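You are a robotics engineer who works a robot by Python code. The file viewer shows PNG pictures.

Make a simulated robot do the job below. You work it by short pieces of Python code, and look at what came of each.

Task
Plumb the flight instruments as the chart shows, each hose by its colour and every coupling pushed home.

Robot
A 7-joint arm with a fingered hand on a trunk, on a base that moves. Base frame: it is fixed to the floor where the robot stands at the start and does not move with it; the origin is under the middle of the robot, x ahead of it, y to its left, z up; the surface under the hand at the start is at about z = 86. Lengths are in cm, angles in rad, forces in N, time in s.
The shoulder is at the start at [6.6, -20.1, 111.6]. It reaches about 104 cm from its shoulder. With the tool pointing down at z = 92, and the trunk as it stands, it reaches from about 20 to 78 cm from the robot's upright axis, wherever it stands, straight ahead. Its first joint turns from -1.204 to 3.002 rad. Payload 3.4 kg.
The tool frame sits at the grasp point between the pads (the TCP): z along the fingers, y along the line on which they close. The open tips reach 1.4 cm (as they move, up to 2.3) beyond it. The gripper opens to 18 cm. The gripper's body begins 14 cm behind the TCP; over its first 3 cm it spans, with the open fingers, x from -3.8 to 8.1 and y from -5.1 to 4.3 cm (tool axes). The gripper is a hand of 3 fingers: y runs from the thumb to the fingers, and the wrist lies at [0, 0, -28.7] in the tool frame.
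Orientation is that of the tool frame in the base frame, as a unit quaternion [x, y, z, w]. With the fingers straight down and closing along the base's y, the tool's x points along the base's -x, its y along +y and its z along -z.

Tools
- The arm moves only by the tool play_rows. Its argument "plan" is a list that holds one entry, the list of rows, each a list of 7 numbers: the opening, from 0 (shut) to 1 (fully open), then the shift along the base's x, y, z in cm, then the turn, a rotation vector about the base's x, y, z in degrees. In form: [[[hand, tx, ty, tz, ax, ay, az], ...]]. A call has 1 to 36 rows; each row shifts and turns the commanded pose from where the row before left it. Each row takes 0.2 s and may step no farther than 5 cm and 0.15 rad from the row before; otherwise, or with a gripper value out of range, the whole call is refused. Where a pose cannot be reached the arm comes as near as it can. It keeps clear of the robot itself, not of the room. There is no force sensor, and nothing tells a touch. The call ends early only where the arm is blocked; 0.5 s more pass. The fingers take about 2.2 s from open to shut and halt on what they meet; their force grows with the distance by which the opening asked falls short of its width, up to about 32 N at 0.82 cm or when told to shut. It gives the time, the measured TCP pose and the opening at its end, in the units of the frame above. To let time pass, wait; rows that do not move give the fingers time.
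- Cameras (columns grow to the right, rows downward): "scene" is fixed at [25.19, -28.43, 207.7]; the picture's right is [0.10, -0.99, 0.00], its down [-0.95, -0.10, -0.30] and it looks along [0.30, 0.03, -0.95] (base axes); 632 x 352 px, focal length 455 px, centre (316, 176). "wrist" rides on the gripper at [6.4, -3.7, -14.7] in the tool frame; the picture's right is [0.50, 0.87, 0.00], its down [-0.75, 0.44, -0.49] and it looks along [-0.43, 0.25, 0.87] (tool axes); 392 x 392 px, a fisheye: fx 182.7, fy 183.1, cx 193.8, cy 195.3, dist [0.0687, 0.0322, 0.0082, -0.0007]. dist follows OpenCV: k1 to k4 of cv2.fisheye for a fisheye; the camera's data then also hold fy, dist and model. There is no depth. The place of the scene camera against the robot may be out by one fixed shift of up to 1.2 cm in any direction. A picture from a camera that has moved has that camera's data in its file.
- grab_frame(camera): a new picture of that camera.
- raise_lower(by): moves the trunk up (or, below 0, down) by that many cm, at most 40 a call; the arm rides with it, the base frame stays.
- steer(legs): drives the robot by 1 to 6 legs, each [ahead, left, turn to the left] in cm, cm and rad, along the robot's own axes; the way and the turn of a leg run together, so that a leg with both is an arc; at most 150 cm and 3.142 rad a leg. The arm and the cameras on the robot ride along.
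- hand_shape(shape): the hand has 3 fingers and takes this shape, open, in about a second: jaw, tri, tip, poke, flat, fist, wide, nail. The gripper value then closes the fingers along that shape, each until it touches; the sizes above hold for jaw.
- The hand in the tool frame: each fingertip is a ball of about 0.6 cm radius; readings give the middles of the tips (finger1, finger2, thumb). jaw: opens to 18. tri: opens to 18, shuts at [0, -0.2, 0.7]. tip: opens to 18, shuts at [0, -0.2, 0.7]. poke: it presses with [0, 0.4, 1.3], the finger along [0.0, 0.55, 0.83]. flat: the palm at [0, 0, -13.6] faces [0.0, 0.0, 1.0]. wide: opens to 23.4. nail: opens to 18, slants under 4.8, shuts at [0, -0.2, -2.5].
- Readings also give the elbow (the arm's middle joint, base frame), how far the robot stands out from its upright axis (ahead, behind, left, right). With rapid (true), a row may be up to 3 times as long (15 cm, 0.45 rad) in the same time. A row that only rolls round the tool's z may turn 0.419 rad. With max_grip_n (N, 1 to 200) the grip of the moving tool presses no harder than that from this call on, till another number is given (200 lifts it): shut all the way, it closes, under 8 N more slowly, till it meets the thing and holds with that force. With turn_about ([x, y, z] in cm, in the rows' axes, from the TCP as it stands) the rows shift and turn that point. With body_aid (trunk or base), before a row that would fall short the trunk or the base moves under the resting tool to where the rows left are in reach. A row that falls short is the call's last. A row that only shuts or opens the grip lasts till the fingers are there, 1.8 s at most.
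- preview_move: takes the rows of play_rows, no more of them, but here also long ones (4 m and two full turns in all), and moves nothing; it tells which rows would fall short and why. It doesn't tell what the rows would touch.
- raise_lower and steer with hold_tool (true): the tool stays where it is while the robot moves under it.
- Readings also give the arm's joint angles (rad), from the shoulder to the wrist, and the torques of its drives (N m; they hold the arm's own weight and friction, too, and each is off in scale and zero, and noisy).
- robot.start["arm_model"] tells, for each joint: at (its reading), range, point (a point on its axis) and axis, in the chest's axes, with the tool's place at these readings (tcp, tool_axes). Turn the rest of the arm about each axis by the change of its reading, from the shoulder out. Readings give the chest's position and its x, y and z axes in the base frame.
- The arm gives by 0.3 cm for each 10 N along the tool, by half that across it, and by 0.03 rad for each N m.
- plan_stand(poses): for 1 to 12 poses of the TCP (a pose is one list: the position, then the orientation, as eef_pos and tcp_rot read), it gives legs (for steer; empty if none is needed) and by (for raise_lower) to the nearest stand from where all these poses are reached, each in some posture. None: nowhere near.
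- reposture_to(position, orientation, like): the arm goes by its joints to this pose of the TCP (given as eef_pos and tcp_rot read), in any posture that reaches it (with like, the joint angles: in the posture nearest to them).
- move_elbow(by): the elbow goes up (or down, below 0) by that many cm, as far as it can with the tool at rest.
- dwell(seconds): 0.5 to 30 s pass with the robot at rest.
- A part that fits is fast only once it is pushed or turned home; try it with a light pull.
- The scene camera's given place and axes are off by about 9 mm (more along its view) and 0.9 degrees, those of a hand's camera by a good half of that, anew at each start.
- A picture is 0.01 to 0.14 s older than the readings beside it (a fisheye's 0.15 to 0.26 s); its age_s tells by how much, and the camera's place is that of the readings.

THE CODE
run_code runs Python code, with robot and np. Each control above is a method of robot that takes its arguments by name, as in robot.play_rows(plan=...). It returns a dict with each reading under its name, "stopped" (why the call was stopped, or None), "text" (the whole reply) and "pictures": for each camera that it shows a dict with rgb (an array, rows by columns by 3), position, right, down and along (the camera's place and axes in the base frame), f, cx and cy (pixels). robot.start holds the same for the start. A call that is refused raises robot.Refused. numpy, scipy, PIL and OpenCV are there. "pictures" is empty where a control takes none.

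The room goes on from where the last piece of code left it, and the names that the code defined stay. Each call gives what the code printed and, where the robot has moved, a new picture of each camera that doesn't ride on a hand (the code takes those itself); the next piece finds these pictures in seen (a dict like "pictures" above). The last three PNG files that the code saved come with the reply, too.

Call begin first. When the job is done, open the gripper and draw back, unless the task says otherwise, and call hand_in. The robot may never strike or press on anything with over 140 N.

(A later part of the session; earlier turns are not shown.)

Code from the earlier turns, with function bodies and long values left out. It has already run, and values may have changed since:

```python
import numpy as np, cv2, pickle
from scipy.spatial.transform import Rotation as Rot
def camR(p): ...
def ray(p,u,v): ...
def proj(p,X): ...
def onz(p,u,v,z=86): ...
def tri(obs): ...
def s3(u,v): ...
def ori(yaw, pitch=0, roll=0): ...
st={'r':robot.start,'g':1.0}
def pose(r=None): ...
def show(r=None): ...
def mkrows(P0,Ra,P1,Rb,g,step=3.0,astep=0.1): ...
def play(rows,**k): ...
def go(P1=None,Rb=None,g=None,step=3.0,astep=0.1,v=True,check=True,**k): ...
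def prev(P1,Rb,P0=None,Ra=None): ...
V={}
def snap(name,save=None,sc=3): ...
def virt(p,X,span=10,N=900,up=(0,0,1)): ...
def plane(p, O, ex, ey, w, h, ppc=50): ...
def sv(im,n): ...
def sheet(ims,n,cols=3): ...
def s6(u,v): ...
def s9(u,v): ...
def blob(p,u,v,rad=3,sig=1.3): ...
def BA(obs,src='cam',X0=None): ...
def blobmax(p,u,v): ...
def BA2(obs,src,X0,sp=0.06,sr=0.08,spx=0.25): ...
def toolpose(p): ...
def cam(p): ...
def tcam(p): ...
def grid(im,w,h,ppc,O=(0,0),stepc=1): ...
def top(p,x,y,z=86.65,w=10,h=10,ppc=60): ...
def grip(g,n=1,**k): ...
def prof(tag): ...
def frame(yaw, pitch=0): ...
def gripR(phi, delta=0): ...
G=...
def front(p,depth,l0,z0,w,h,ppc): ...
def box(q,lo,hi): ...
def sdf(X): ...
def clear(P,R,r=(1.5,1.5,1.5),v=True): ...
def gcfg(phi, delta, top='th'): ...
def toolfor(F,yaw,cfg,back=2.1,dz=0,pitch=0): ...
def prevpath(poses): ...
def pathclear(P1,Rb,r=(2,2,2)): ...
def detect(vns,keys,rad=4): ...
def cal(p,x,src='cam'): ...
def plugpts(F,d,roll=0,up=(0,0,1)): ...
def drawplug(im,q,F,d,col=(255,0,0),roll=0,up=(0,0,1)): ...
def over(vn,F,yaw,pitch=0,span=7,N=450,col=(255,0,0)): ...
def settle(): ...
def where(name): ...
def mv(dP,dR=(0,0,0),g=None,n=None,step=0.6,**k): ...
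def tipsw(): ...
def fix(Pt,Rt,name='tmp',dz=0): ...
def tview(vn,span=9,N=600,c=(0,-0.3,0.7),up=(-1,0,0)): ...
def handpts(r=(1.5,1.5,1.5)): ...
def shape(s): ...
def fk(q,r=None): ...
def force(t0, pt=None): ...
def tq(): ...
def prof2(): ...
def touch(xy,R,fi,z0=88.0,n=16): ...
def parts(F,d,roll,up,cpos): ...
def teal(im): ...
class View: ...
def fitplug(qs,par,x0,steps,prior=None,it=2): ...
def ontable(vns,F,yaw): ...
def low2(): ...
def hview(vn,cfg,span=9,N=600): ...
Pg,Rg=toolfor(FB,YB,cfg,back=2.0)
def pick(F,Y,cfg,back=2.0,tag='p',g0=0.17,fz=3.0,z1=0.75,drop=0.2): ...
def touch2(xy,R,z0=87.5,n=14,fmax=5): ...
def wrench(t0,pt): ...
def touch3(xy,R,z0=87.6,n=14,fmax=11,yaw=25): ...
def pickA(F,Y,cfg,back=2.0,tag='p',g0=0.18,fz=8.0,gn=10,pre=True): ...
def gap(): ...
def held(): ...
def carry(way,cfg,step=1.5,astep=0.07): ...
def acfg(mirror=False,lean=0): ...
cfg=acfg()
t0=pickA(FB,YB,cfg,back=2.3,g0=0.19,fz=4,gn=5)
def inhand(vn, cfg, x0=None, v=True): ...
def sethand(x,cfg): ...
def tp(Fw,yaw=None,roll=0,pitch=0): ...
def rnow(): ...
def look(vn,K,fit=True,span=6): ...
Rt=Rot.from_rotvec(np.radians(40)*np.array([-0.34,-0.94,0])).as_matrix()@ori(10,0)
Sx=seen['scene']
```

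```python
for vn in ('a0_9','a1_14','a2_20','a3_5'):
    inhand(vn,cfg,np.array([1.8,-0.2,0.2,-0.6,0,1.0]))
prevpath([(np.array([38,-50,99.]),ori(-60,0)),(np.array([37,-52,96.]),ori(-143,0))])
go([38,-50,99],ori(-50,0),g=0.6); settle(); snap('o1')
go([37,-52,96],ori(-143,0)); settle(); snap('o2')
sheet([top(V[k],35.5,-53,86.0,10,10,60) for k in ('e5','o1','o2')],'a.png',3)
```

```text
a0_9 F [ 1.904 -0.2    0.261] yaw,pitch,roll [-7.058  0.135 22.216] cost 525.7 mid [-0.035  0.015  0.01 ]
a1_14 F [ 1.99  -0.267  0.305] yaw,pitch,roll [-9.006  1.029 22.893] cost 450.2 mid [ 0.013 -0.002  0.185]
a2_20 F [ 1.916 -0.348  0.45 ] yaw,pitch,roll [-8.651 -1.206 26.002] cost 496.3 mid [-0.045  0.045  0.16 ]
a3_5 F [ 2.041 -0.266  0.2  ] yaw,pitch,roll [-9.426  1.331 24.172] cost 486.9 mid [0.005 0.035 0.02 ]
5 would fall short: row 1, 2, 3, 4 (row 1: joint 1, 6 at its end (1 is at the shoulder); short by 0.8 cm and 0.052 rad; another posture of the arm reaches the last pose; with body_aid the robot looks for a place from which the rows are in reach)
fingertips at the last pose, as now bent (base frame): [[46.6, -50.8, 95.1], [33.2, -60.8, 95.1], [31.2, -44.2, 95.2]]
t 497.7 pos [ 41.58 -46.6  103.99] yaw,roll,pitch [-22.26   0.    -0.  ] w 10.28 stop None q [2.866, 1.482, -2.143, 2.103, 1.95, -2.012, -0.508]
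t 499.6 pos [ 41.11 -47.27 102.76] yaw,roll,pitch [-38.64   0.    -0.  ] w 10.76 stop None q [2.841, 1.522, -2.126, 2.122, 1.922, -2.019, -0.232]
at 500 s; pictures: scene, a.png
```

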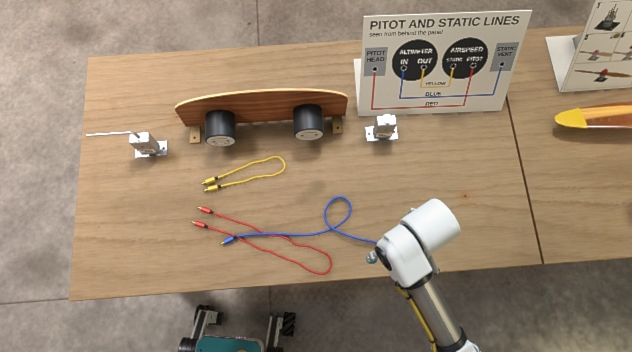

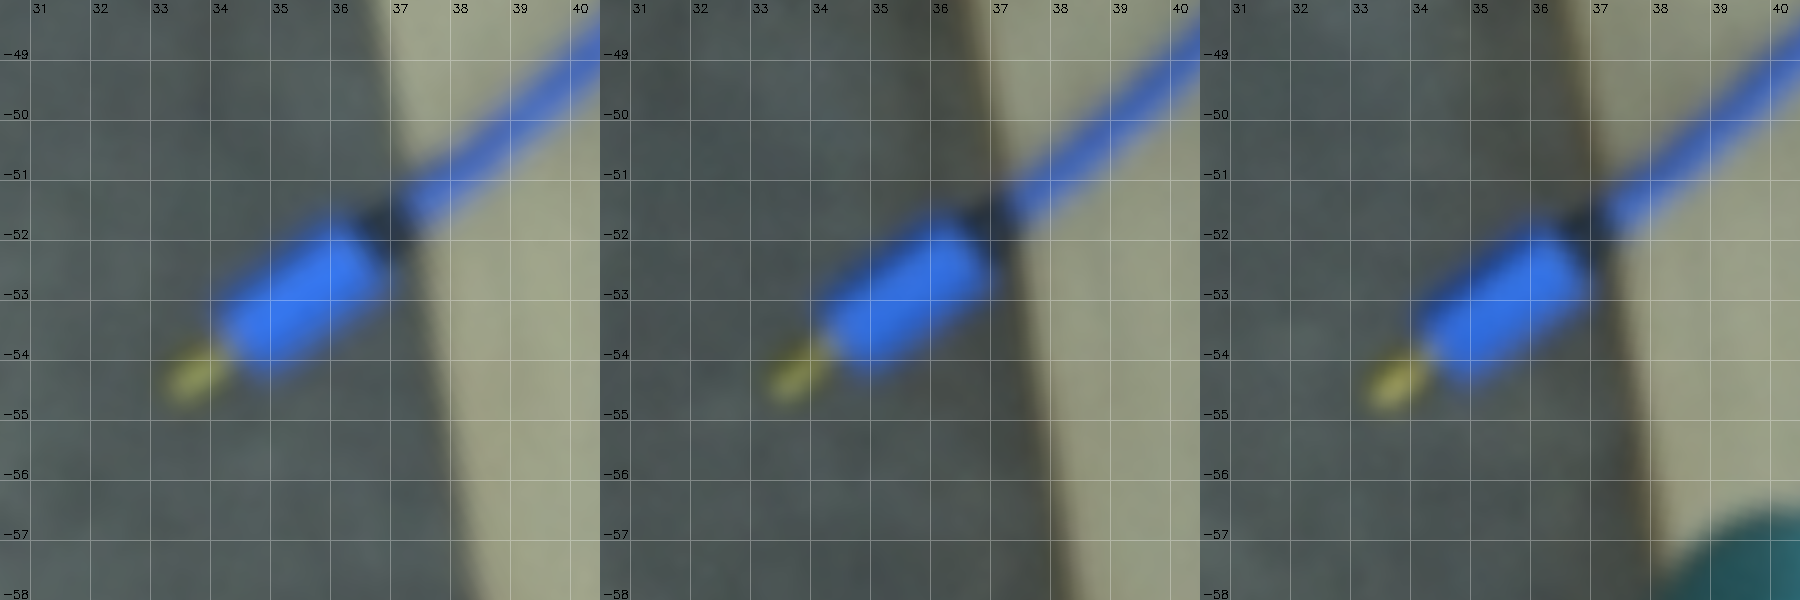

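```python
print(st['r']['text'])
def go(P1=None,Rb=None,g=None,step=3.0,astep=0.1,v=True,**k):
    P0,Ra=pose(); P1=P0 if P1 is None else np.asarray(P1,float); Rb=Ra if Rb is None else Rb; g=st['g'] if g is None else g
    r=play(mkrows(P0,Ra,P1,Rb,g,step,astep),**k)
    if v: show()
    P,R=pose(); e=np.linalg.norm(P-P1); a=np.degrees(Rot.from_matrix(Rb@R.T).magnitude())
    if e>1.0 or a>3: show(); raise RuntimeError('fell short by %.1f cm %.1f deg'%(e,a))
    return r
r=robot.raise_lower(by=14,hold_tool=True); st['r']=r; print(r['text'])
prevpath([(np.array([38,-50,99.]),ori(-60,0)),(np.array([37,-52,96.]),ori(-143,0))])
```

```text
t: 500.1
eef_pos: [41.1, -47.27, 102.77]
tcp_rot: [0.331, 0.944, 0.0, 0.0]
grip_width: 10.76
shape: nail
fingertips: [[5.18, 2.97, 0.68], [-5.31, 2.99, 0.67], [-0.02, -6.06, 0.71]]
joint angles: [2.841, 1.522, -2.126, 2.122, 1.922, -2.019, -0.232]
joint torques: [7.59, -11.8, 7.01, -4.4, -0.25, 0.09, -0.07]
elbow: [9.81, -58.43, 115.7]
trunk travel left (down, up): [-22.9, 31.3]
robot x, y, heading: [-0.04, -0.08, 0.001]
stands out: [49.8, 25.6, 23.9, 66.3]
chest position: [4.87, -0.74, 112.32]
chest axes: [[0.9884, 0.0009, -0.152], [0.0, 1.0, 0.006], [0.152, -0.006, 0.9884]]
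t: 504.6
eef_pos: [41.06, -47.27, 102.74]
tcp_rot: [0.331, 0.944, 0.0, 0.0]
grip_width: 10.76
shape: nail
fingertips: [[5.18, 2.97, 0.68], [-5.31, 2.99, 0.67], [-0.02, -6.06, 0.71]]
joint angles: [2.564, 1.555, -2.382, 2.164, 1.662, -1.693, -0.288]
joint torques: [7.97, -10.08, 7.96, -3.1, -0.36, 0.14, -0.08]
elbow: [6.25, -58.43, 127.03]
trunk travel left (down, up): [-36.9, 17.3]
robot x, y, heading: [-0.04, -0.08, 0.001]
stands out: [49.7, 25.7, 23.9, 66.5]
chest position: [0.96, -0.79, 126.3]
chest axes: [[0.9996, 0.0002, -0.0281], [0.0, 1.0, 0.006], [0.0281, -0.006, 0.9996]]
4 every row is in reach
fingertips at the last pose, as now bent (base frame): [[43.0, -51.2, 95.3], [34.7, -57.5, 95.3], [33.4, -47.2, 95.3]]
at 505 s; pictures: scene
```

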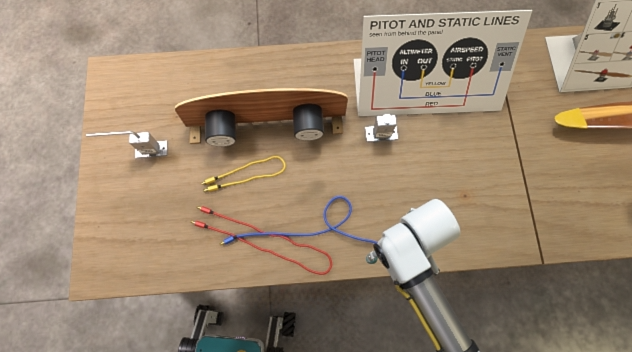

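```python
go([36,-52,94],ori(-60,0,0)); settle(); snap('o1')
go([35,-53,93],ori(-143,0)); settle(); snap('o2')
def inspace(vns,F,yaw,pitch,roll=0):
    par=lambda x:(x[:3],frame(x[3]*10,x[4]*10)[:,0],x[5]*10,np.array([0,0,1.]))
    x,c=fitplug([cam(V[v]) for v in vns],par,[*F,yaw/10,pitch/10,roll/10],[.2,.2,.3,.3,.5,1.5],it=3)
    print('plug',x[:3],x[3:]*10,c); return x[:3],x[3]*10,x[4]*10,x[5]*10
FB,YB,PB,RB=inspace(['o1','o2','e5'],[34.3,-53.8,85.5],-143,-15)
sheet([over(v,FB,YB,PB,span=8,N=600) for v in ('e5','o1','o2')],'a.png',3)
```

```text
t 506.0 pos [ 36.01 -51.92  93.85] yaw,roll,pitch [-60.    -0.21  -0.14] w 10.76 stop None q [2.201, 1.768, -2.204, 2.201, 1.454, -1.609, -0.058]
t 510.1 pos [ 35.06 -52.93  93.29] yaw,roll,pitch [-143.02   -0.36    0.36] w 10.76 stop None q [2.065, 1.784, -2.079, 2.196, 1.463, -1.595, 1.361]
plug [ 34.578 -53.736  86.01 ] [-142.075   -3.7     12.232] 726.8214655080831
at 511 s; pictures: scene, a.png
```

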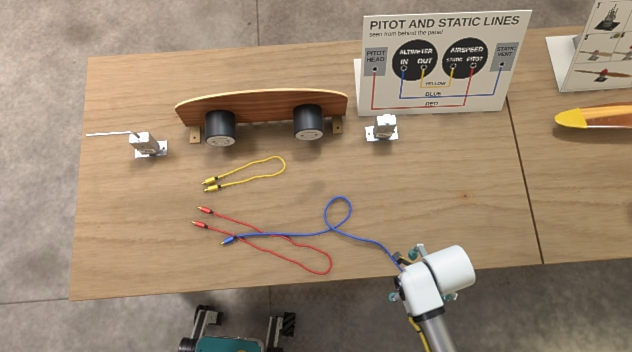

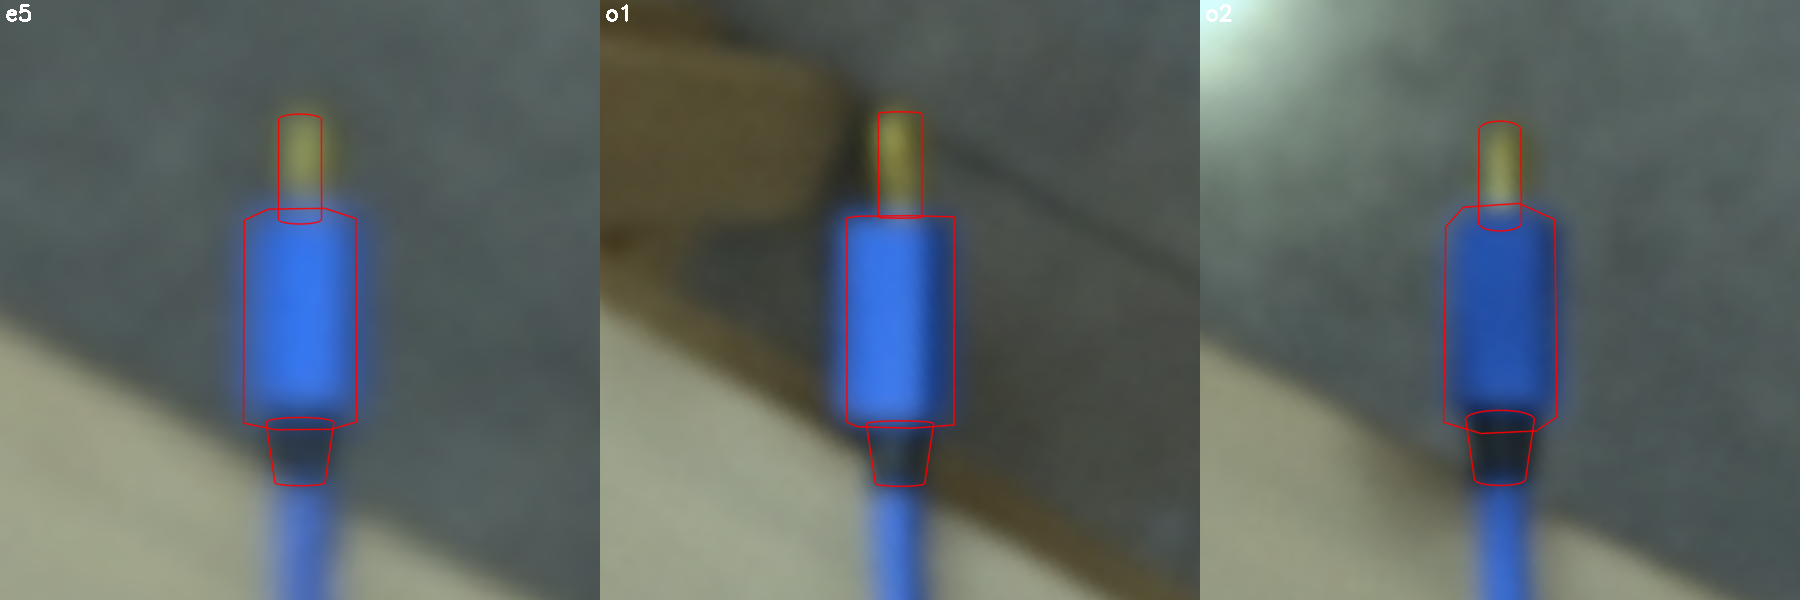

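```python
go([36,-52,95],ori(37,0),g=0.19)
G=ori(180,0); cfg=(G,np.array([0,-0.45,-2.5]))
Pg,Rg=toolfor(FB+[0,0,-0.02],YB,cfg,back=1.45)
print(Pg,Pg+np.array(st['r']['fingertips'])@Rg.T)
go(Pg+[0,0,3],Rg); grip(0.19,1,max_grip_n=5); fix(Pg+[0,0,3],Rg,dz=-1.5); t0=tq(); fix(Pg+[0,0,1.5],Rg,dz=-1.0)
mv([0,0,-0.5]); print(force(t0),(tipsw()-FB)@frame(YB)); settle(); snap('p1')
sheet([over('p1',FB,YB,PB,span=9,N=700)],'a.png',1)
```

```text
t 519.6 pos [ 35.8  -52.42  94.63] yaw,roll,pitch [90.57  0.4   0.57] w 3.43 stop None q [-0.398, 2.569, -0.452, 2.108, 2.515, -0.468, 3.037]
t 519.6 pos [ 35.8  -52.42  94.63] yaw,roll,pitch [90.57  0.4   0.57] w 3.43 stop None q [-0.398, 2.569, -0.452, 2.108, 2.515, -0.468, 3.037]
Traceback (most recent call last):
  File "code68", line 2, in <module>
    go([36,-52,95],ori(37,0),g=0.19)
    ~~^^^^^^^^^^^^^^^^^^^^^^^^^^^^^^
  File "code66", line 8, in go
    if e>1.0 or a>3: show(); raise RuntimeError('fell short by %.1f cm %.1f deg'%(e,a))
                             ^^^^^^^^^^^^^^^^^^^^^^^^^^^^^^^^^^^^^^^^^^^^^^^^^^^^^^^^^^
RuntimeError: fell short by 0.6 cm 53.6 deg
at 520 s; pictures: scene
```

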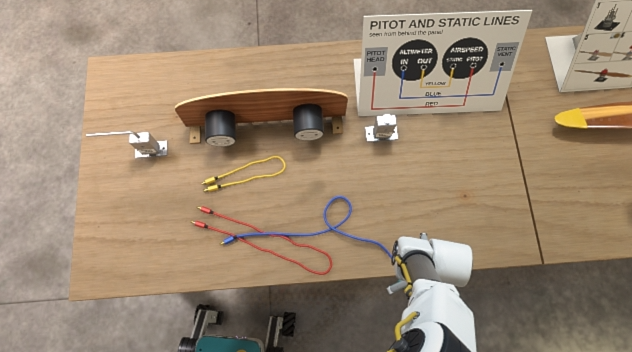

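```python
go([36,-52,100],ori(140,0))
go([36,-52,100],ori(-140,0))
go([36,-52,100],ori(-50,0))
go([36,-52,100],ori(37,0))
print(st['r']['text'])
```

```text
t 522.1 pos [ 35.76 -51.95  99.87] yaw,roll,pitch [140.12  -0.03   0.25] w 3.43 stop None q [-0.063, 2.367, -0.428, 2.176, 2.128, -0.785, 2.491]
t 525.5 pos [ 36.1  -51.94  99.92] yaw,roll,pitch [-140.01   -0.32   -0.12] w 3.43 stop None q [0.124, 2.149, -0.431, 2.183, 1.929, -1.019, 1.225]
t 529.3 pos [ 35.96 -51.98  99.95] yaw,roll,pitch [-50.06   0.21  -0.35] w 3.43 stop None q [0.281, 2.018, -0.482, 2.192, 1.829, -1.169, -0.293]
t 533.1 pos [ 35.89 -52.02  99.94] yaw,roll,pitch [37.34  0.07  0.15] w 3.43 stop None q [0.398, 1.944, -0.545, 2.199, 1.773, -1.253, -1.794]
t: 533.1
eef_pos: [35.89, -52.02, 99.94]
tcp_rot: [-0.32, 0.947, 0.001, 0.001]
grip_width: 3.43
shape: nail
fingertips: [[1.98, 1.1, -2.51], [-2.04, 1.11, -2.56], [0.01, -2.38, -2.41]]
joint angles: [0.398, 1.944, -0.545, 2.199, 1.773, -1.253, -1.794]
joint torques: [6.4, 13.93, 7.29, -4.74, -0.24, 0.02, -0.07]
elbow: [0.82, -56.73, 139.28]
joints allow a turn about the tool's z of: [5.236, -1.222]
trunk travel left (down, up): [-37.3, 16.9]
robot x, y, heading: [-0.21, -0.07, -0.001]
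stands out: [42.4, 25.7, 23.9, 65.3]
chest position: [0.88, -0.74, 126.76]
chest axes: [[0.9997, 0.0002, -0.0256], [0.0, 1.0, 0.0062], [0.0256, -0.0062, 0.9997]]
at 533 s; pictures: scene
```

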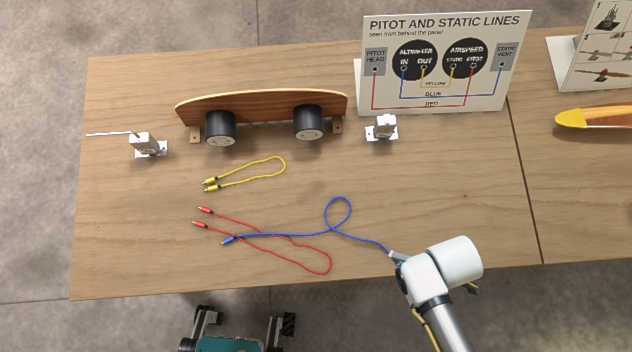

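```python
G=ori(180,0); cfg=(G,np.array([0,-0.45,-2.5]))
Pg,Rg=toolfor(FB+[0,0,-0.02],YB,cfg,back=1.45)
go(Pg+[0,0,3],Rg); grip(0.19,1,max_grip_n=5); fix(Pg+[0,0,3],Rg,'p0',dz=-1.5); t0=tq(); fix(Pg+[0,0,1.5],Rg,dz=-1.0)
mv([0,0,-0.5]); print(force(t0),(tipsw()-FB)@frame(YB)); settle(); snap('p1')
sheet([over(v,FB,YB,PB,span=9,N=700) for v in ('p0','p1')],'a.png',2)
```

```text
t 534.8 pos [ 35.44 -52.33  86.45] yaw,roll,pitch [37.7  -0.07  0.22] w 3.43 stop None q [0.264, 1.789, -0.728, 2.162, 1.473, -1.051, -1.716]
g 0.19 w 3.43 tips [[1.98, 1.1, -2.51], [-2.04, 1.11, -2.56], [0.01, -2.38, -2.41]]
fix [ 0.059 -0.106  0.077] [-0.177  0.157  0.282]
fix [-0.038  0.193 -0.111] [ 0.043  0.026 -0.086]
[0.918 1.197 6.811] [[ 0.305 -1.599  0.281]
 [-3.675 -1.517  0.426]
 [-1.68   1.872  0.193]]
at 539 s; pictures: scene, a.png
```

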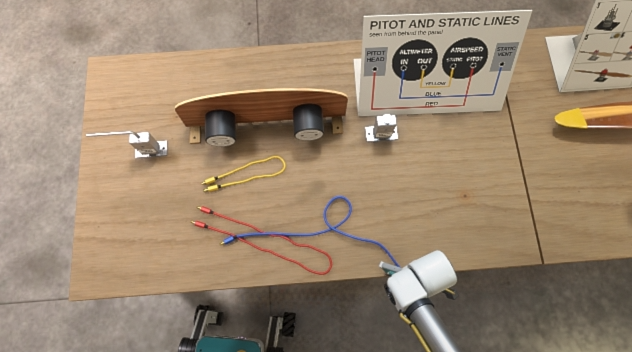

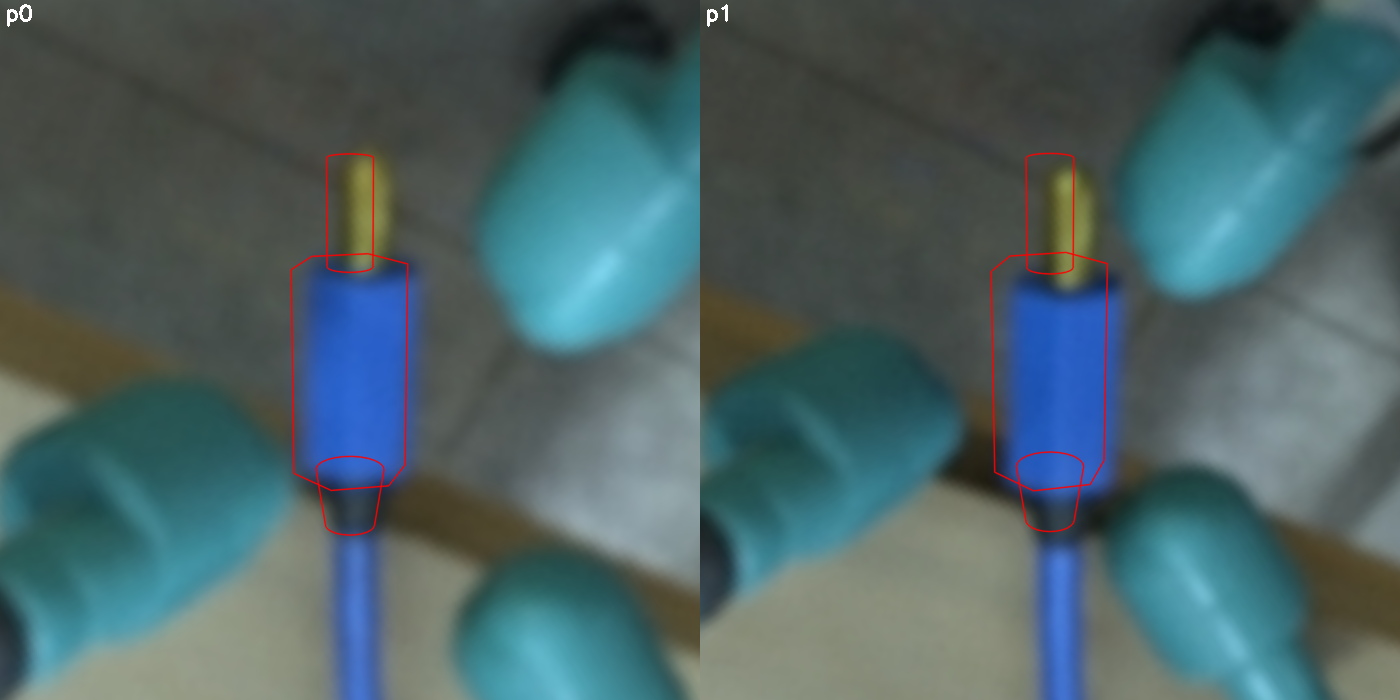

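```python
mv([0,0,0.3]); print(force(t0))
F2=inspace(['o1','o2','p0','p1'],FB+[0,0,0.2],YB,PB,RB)
F3=inspace(['p0','p1'],FB+[0,0,0.2],YB,PB,RB)
print((tipsw()-F2[0])@frame(F2[1],F2[2]))
sheet([over(v,F2[0],F2[1],F2[2],span=8,N=500) for v in ('o1','o2','p0','p1')],'a.png',4)
```

```text
[ 0.593 -0.57   5.026]
plug [ 34.478 -53.655  86.378] [-143.215   -1.405   11.095] 2064.811998744941
plug [ 34.479 -53.598  86.301] [-143.19    -0.661    2.022] 1271.4272836302555
[[ 0.24  -1.449  0.181]
 [-3.737 -1.558  0.006]
 [-1.797  1.991  0.05 ]]
at 540 s; pictures: scene, a.png
```

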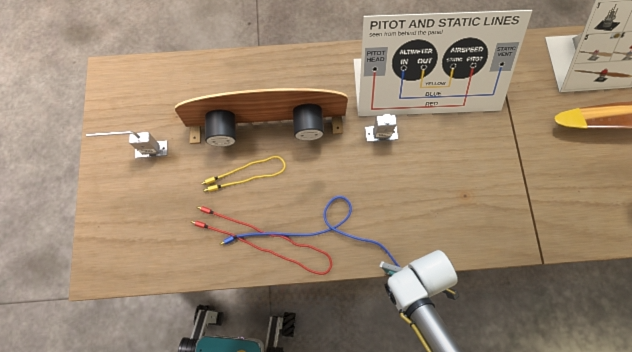

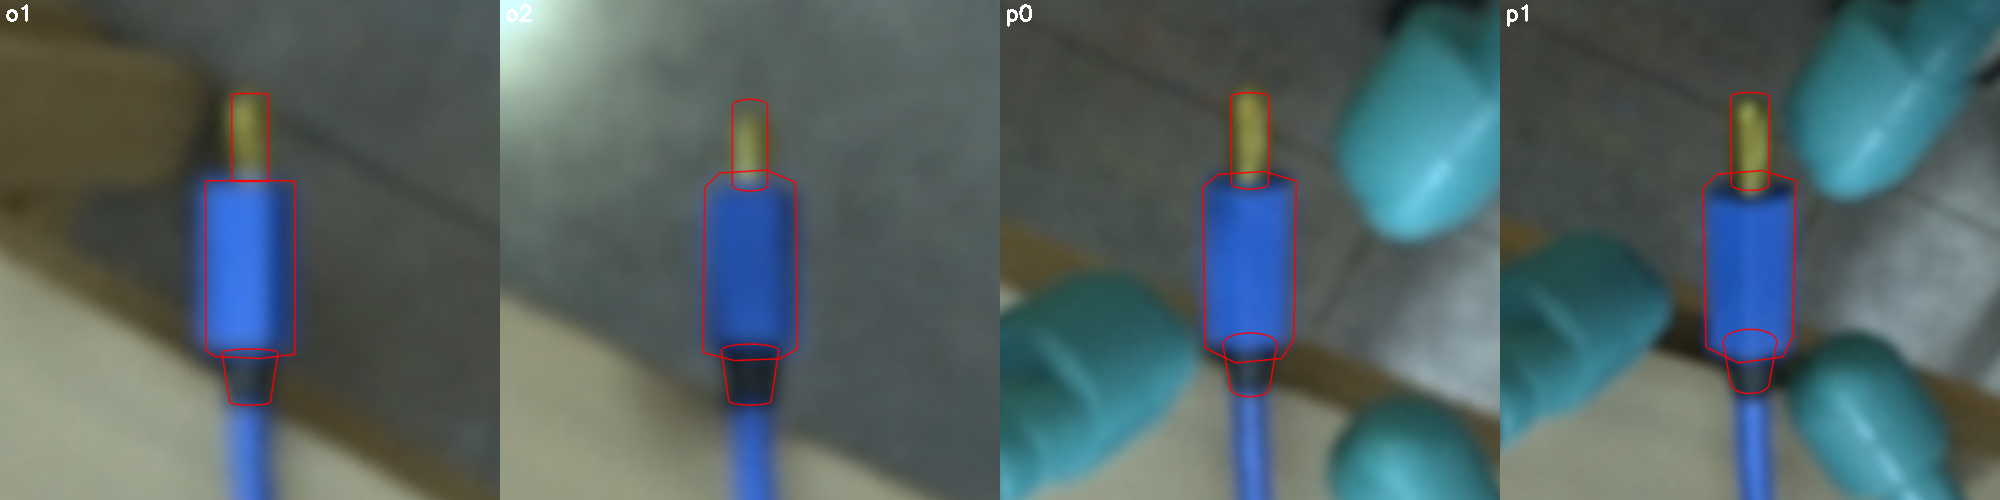

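```python
FB,YB,PB,RB=F2; FB=FB+[0,0,-0.05]; Fr=frame(YB)
mv([0,0,0.4]); print(force(t0))
mv(Fr@[0.3,-0.2,0],g=0.165); mv([0,0,-0.65]); print(force(t0),(tipsw()-FB)@Fr)
for j in range(2): grip(0,1); print(force(t0),(tipsw()-FB)@Fr)
snap('p2'); grip(0,1,max_grip_n=9); snap('p3')
sheet([over(v,FB,YB,PB,span=9,N=700) for v in ('p2','p3')],'a.png',2)
```

```text
[ 0.052 -0.942  0.518]
[0.06  0.261 1.08 ] [[ 0.39  -1.436 -0.307]
 [-3.235 -1.695 -0.384]
 [-1.463  1.56  -0.272]]
g 0 w 1.11 tips [[0.79, 0.49, -2.61], [-0.77, 0.48, -2.6], [-0.01, -1.04, -2.59]]
[ 0.59  -0.181 -0.173] [[-0.586 -1.018 -0.187]
 [-2.146 -1.046 -0.196]
 [-1.423  0.492 -0.21 ]]
g 0 w 0.0 tips [[0.48, 0.36, -2.34], [-0.51, 0.18, -2.37], [-0.04, -0.74, -2.44]]
[ 0.923 -0.193 -0.783] [[-0.902 -0.902 -0.458]
 [-1.895 -0.744 -0.428]
 [-1.446  0.186 -0.358]]
g 0 w 0.0 tips [[0.4, 0.31, -2.44], [-0.39, 0.19, -2.35], [0.02, -0.47, -2.49]]
at 545 s; pictures: scene, a.png
```

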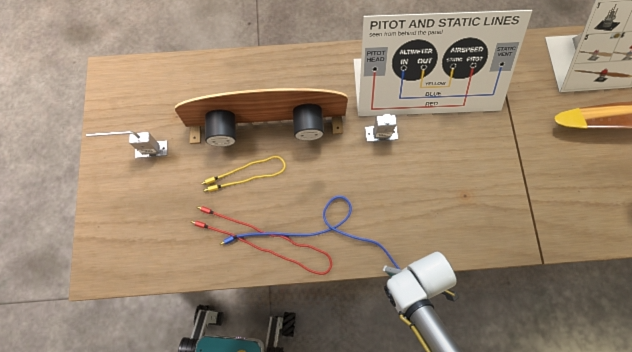

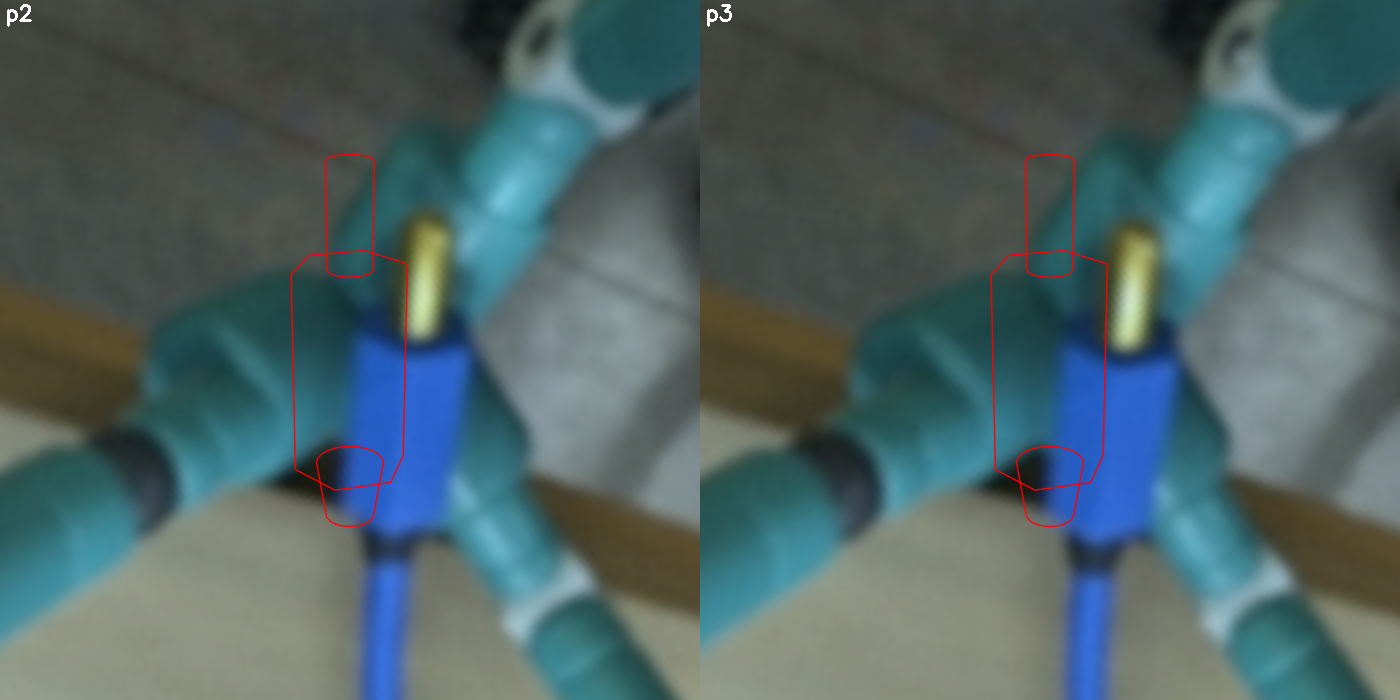

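```python
mv([0,0,1.6],step=0.8)
P,R=pose(); C=np.array([44.5,-44.5,P[2]]); names=[]
for i in range(3):
    Z=Rot.from_euler('z',17*(i+1),degrees=True).as_matrix()
    go(C+Z@(P-C)*1.02,Z@R,step=0.8,astep=0.05); snap('s%d'%i); names.append('s%d'%i)
sheet([tview(v,12,600,(0,0,-3),(1,0,0))['rgb'] for v in names],'a.png',3)
```

```text
t 548.1 pos [ 37.69 -54.99  85.09] yaw,roll,pitch [54.67  0.05  0.15] w 0.0 stop None q [0.251, 1.7, -0.677, 2.035, 1.477, -1.112, -2.096]
t 550.1 pos [ 41.17 -56.6   84.88] yaw,roll,pitch [72.18  0.14 -0.19] w 0.0 stop None q [0.29, 1.557, -0.595, 1.904, 1.44, -1.269, -2.47]
t 551.9 pos [ 44.68 -56.89  85.02] yaw,roll,pitch [89.27  0.    0.16] w 0.0 stop None q [0.387, 1.408, -0.564, 1.794, 1.374, -1.414, -2.813]
at 552 s; pictures: scene, a.png
```

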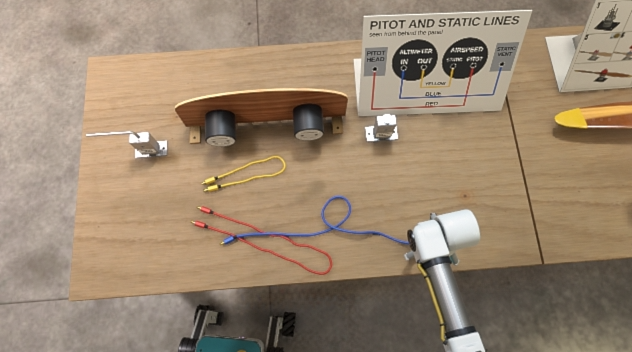

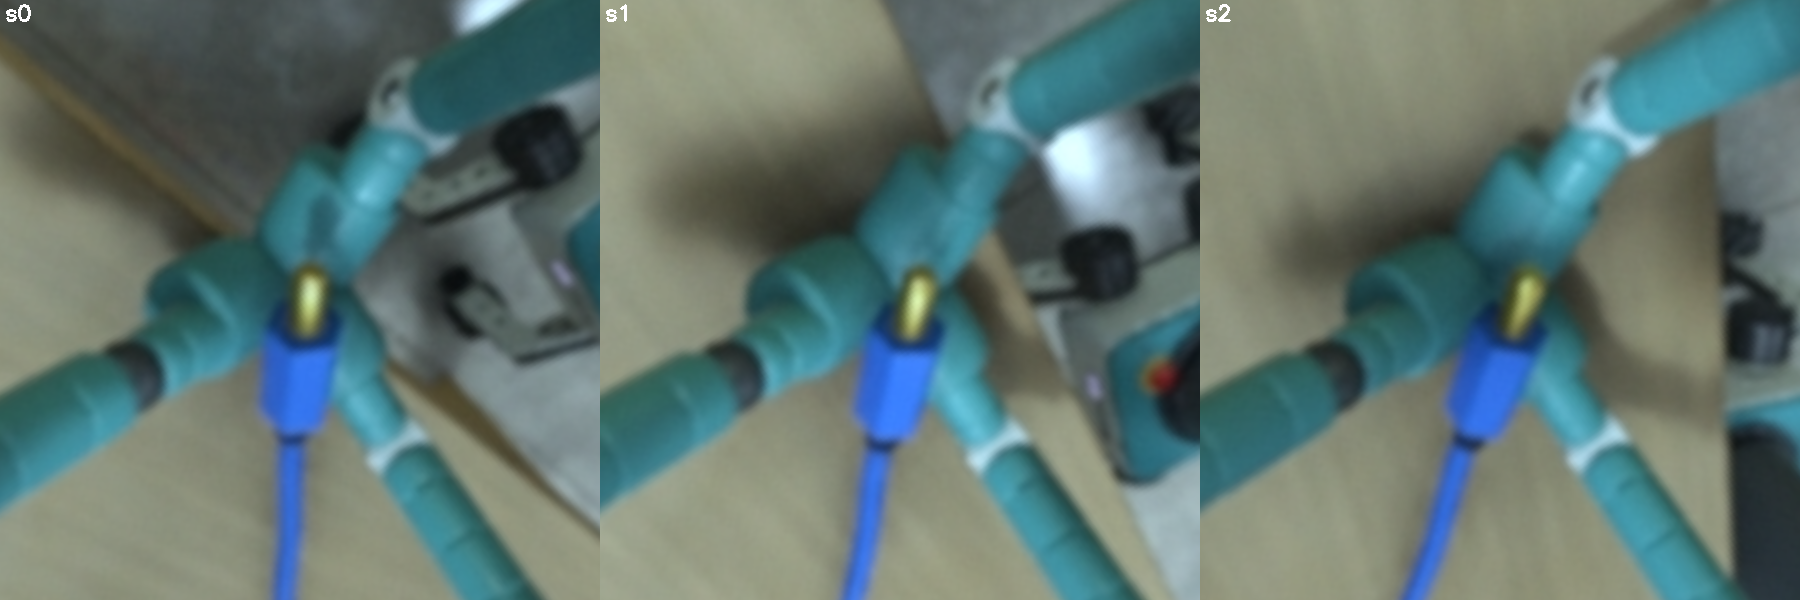

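```python
mv([3,0.6,0],step=0.6); mv([0,0,-0.6],step=0.3)
grip(0.1,1); grip(0.19,1); grip(0.26,1); settle(); mv([0,0,5],step=1); settle(); snap('s3')
sheet([top(V['s3'],48,-54,86.72,14,14,60)],'a.png',1)
```

```text
g 0.1 w 1.8 tips [[1.34, 0.86, -2.51], [-1.32, 0.89, -2.51], [-0.06, -1.56, -2.45]]
g 0.19 w 3.36 tips [[2.0, 1.27, -2.52], [-2.0, 1.2, -2.51], [0.08, -2.34, -2.47]]
g 0.26 w 4.61 tips [[2.45, 1.36, -2.5], [-2.64, 1.56, -2.42], [-0.03, -2.97, -2.49]]
at 560 s; pictures: scene, a.png
```

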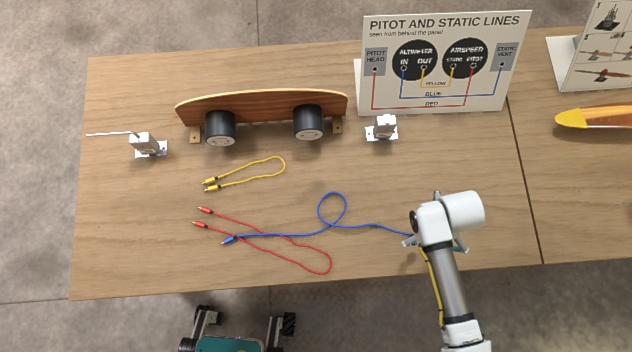

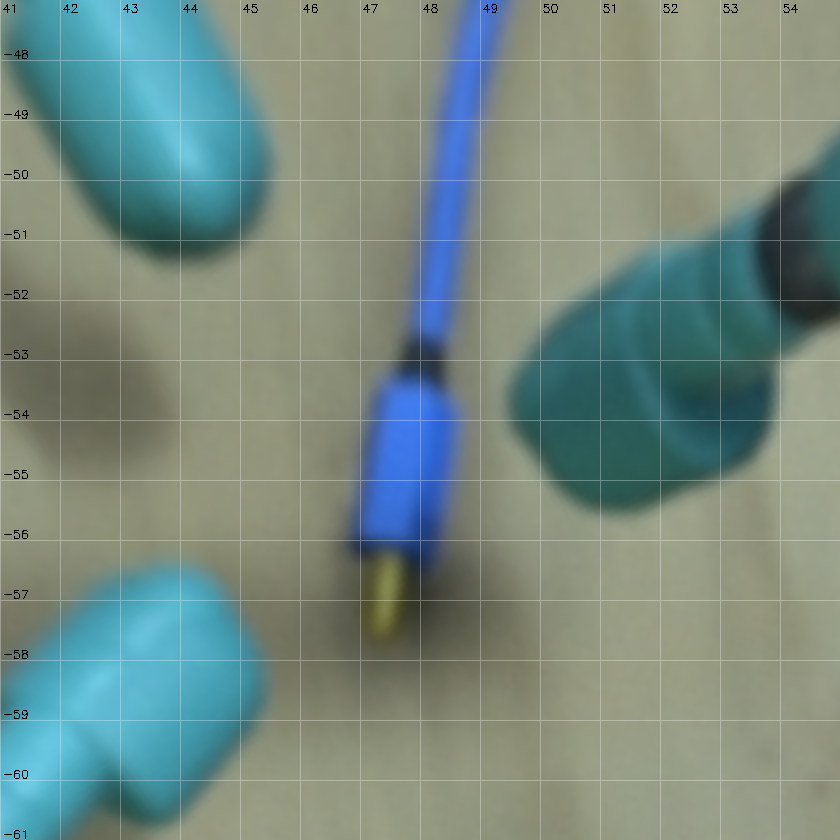

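```python
FB,YB=ontable(['s3'],[47.55,-56.2],-99)
t0=pickA(FB,YB,cfg,back=1.55,g0=0.19,fz=4,gn=5)
mv([0,0,1.6],step=0.8); grip(0,1,max_grip_n=9); snap('p3'); print(st['r']['fingertips'],st['r']['grip_width'])
sheet([hview(v,cfg) for v in ('p1','p2','p3')],'a.png',3)
```

```text
plug [ 47.509 -56.324] -99.63773352266216 454.2477155461585
[(21.18, 'th', 'vent'), (23.98, 'wrist', 'vent'), (24.53, 'palm', 'vent')]
g 0.19 w 3.44 tips [[1.97, 1.17, -2.44], [-2.01, 1.14, -2.49], [-0.03, -2.4, -2.48]]
fix [-0.061  0.015  0.032] [-0.095 -0.391 -0.225]
fix [ 0.059 -0.091 -0.085] [0.278 0.163 0.364]
0.15 [ 0.752 -0.234 -1.107] [86.724 86.79  86.766]
0.0 [0.381 0.009 1.316] [86.645 86.706 86.69 ]
-0.15 [0.424 0.187 2.213] [86.635 86.696 86.68 ]
-0.3 [1.019 0.363 5.393] [86.752 86.809 86.889]
g 0 w 2.06 tips [[1.07, 0.69, -2.7], [-1.02, 0.66, -2.63], [-0.04, -1.53, -2.72]]
[ 2.283 -0.599  2.189] [[-0.379 -1.002  0.   ]
 [-2.469 -0.98  -0.07 ]
 [-1.498  1.214  0.02 ]]
g 0 w 1.82 tips [[1.08, 0.74, -2.57], [-1.07, 0.64, -2.57], [0.01, -1.51, -2.65]]
[ 2.322 -0.508  2.816] [[-0.499 -1.003 -0.11 ]
 [-2.649 -0.912 -0.11 ]
 [-1.578  1.243 -0.03 ]]
g 0 w 1.81 tips [[1.08, 0.74, -2.57], [-1.07, 0.64, -2.57], [0.01, -1.51, -2.65]]
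[ 2.128 -0.303  3.357] [[-0.499 -1.003 -0.1  ]
 [-2.649 -0.912 -0.1  ]
 [-1.578  1.243 -0.02 ]]
g 0 w 1.67 tips [[1.07, 0.55, -2.68], [-1.0, 0.62, -2.58], [-0.01, -1.53, -2.61]]
[[1.07, 0.55, -2.68], [-1.0, 0.62, -2.58], [-0.01, -1.53, -2.61]] 1.67
at 569 s; pictures: scene, a.png
```

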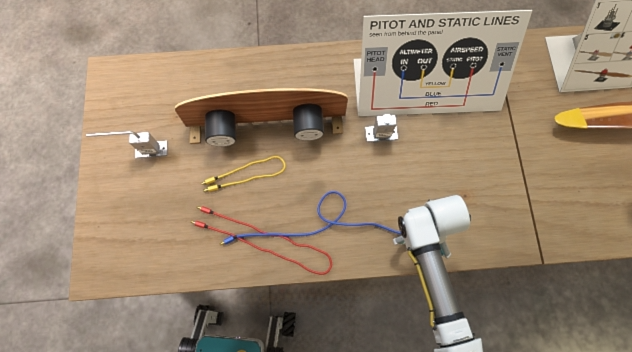

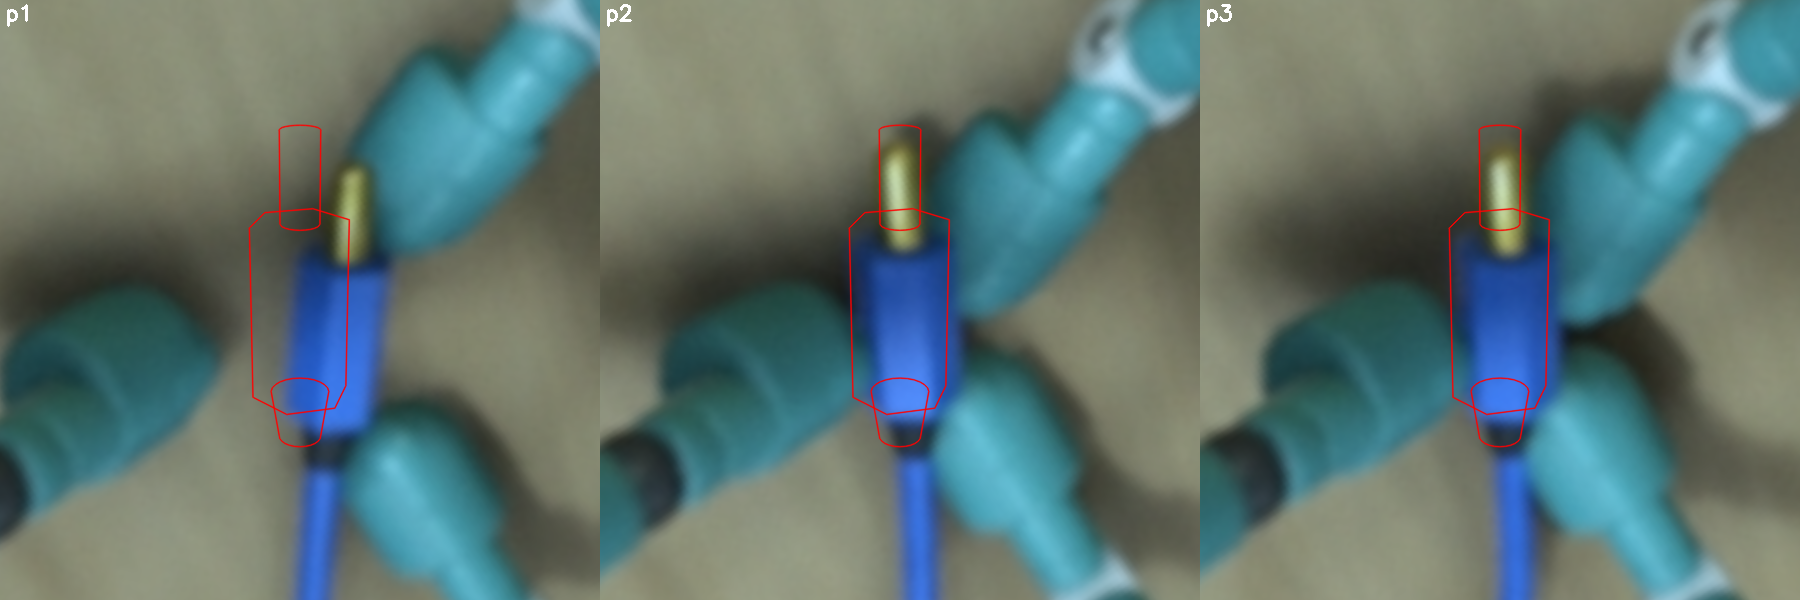

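```python
way=[toolfor([50,-50,95],-100,cfg),toolfor([52,-42,104],-130,cfg),toolfor([52,-37,108],-190,cfg),toolfor([53,-35,108],-250,cfg),toolfor([56,-38,106],-300,cfg),toolfor([60,-44,100],-345,cfg)]
prevpath(way)
scs=[]
for P1,R1 in way:
    go(P1,R1,step=2,astep=0.1); print(st['r']['fingertips']); scs.append(robot.grab_frame(camera='scene')['pictures']['scene']['rgb'][100:330,190:520])
    if not held(): print('LOST'); break
snap('p4'); sheet([cv2.resize(s,(660,460),interpolation=cv2.INTER_CUBIC) for s in scs],'a.png',3); sv(hview('p4',cfg),'b.png')
```

```text
10 every row is in reach
fingertips at the last pose, as now bent (base frame): [[59.2, -45.2, 100.0], [57.2, -45.8, 99.9], [57.6, -43.5, 100.0]]
t 570.8 pos [ 49.82 -47.8   92.56] yaw,roll,pitch [80.02  0.25  0.06] w 1.58 stop None q [0.66, 1.197, -0.562, 1.88, 1.311, -1.763, -2.471]
[[1.14, 0.58, -2.6], [-1.0, 0.6, -2.5], [0.09, -1.37, -2.68]]
t 572.8 pos [ 53.14 -40.27 101.39] yaw,roll,pitch [49.9   0.2  -0.16] w 1.58 stop None q [1.152, 1.131, -0.916, 1.906, 1.47, -1.869, -1.745]
[[1.14, 0.58, -2.6], [-1.0, 0.6, -2.5], [0.09, -1.37, -2.68]]
t 575.6 pos [ 54.03 -36.8  105.51] yaw,roll,pitch [-9.98 -0.37 -0.31] w 1.58 stop None q [1.372, 1.089, -1.077, 1.899, 1.562, -1.892, -0.613]
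[[1.14, 0.58, -2.6], [-1.0, 0.6, -2.5], [0.09, -1.37, -2.68]]
t 578.4 pos [ 54.3  -37.01 105.47] yaw,roll,pitch [-70.21   0.2    0.28] w 1.58 stop None q [1.361, 1.087, -1.07, 1.899, 1.55, -1.887, 0.429]
[[1.24, 0.61, -2.6], [-1.0, 0.6, -2.5], [0.09, -1.37, -2.68]]
t 580.9 pos [ 55.21 -39.92 103.51] yaw,roll,pitch [-119.84   -0.36   -0.07] w 1.58 stop None q [1.347, 1.108, -1.089, 1.822, 1.527, -1.85, 1.204]
[[1.12, 0.62, -2.68], [-1.0, 0.6, -2.5], [0.09, -1.37, -2.68]]
t 583.0 pos [ 58.23 -44.94  97.39] yaw,roll,pitch [-165.07    0.1     0.13] w 1.55 stop None q [1.262, 1.087, -1.119, 1.648, 1.424, -1.738, 1.822]
[[1.12, 0.62, -2.68], [-1.0, 0.6, -2.5], [0.09, -1.37, -2.68]]
at 583 s; pictures: scene, a.png, b.png
```

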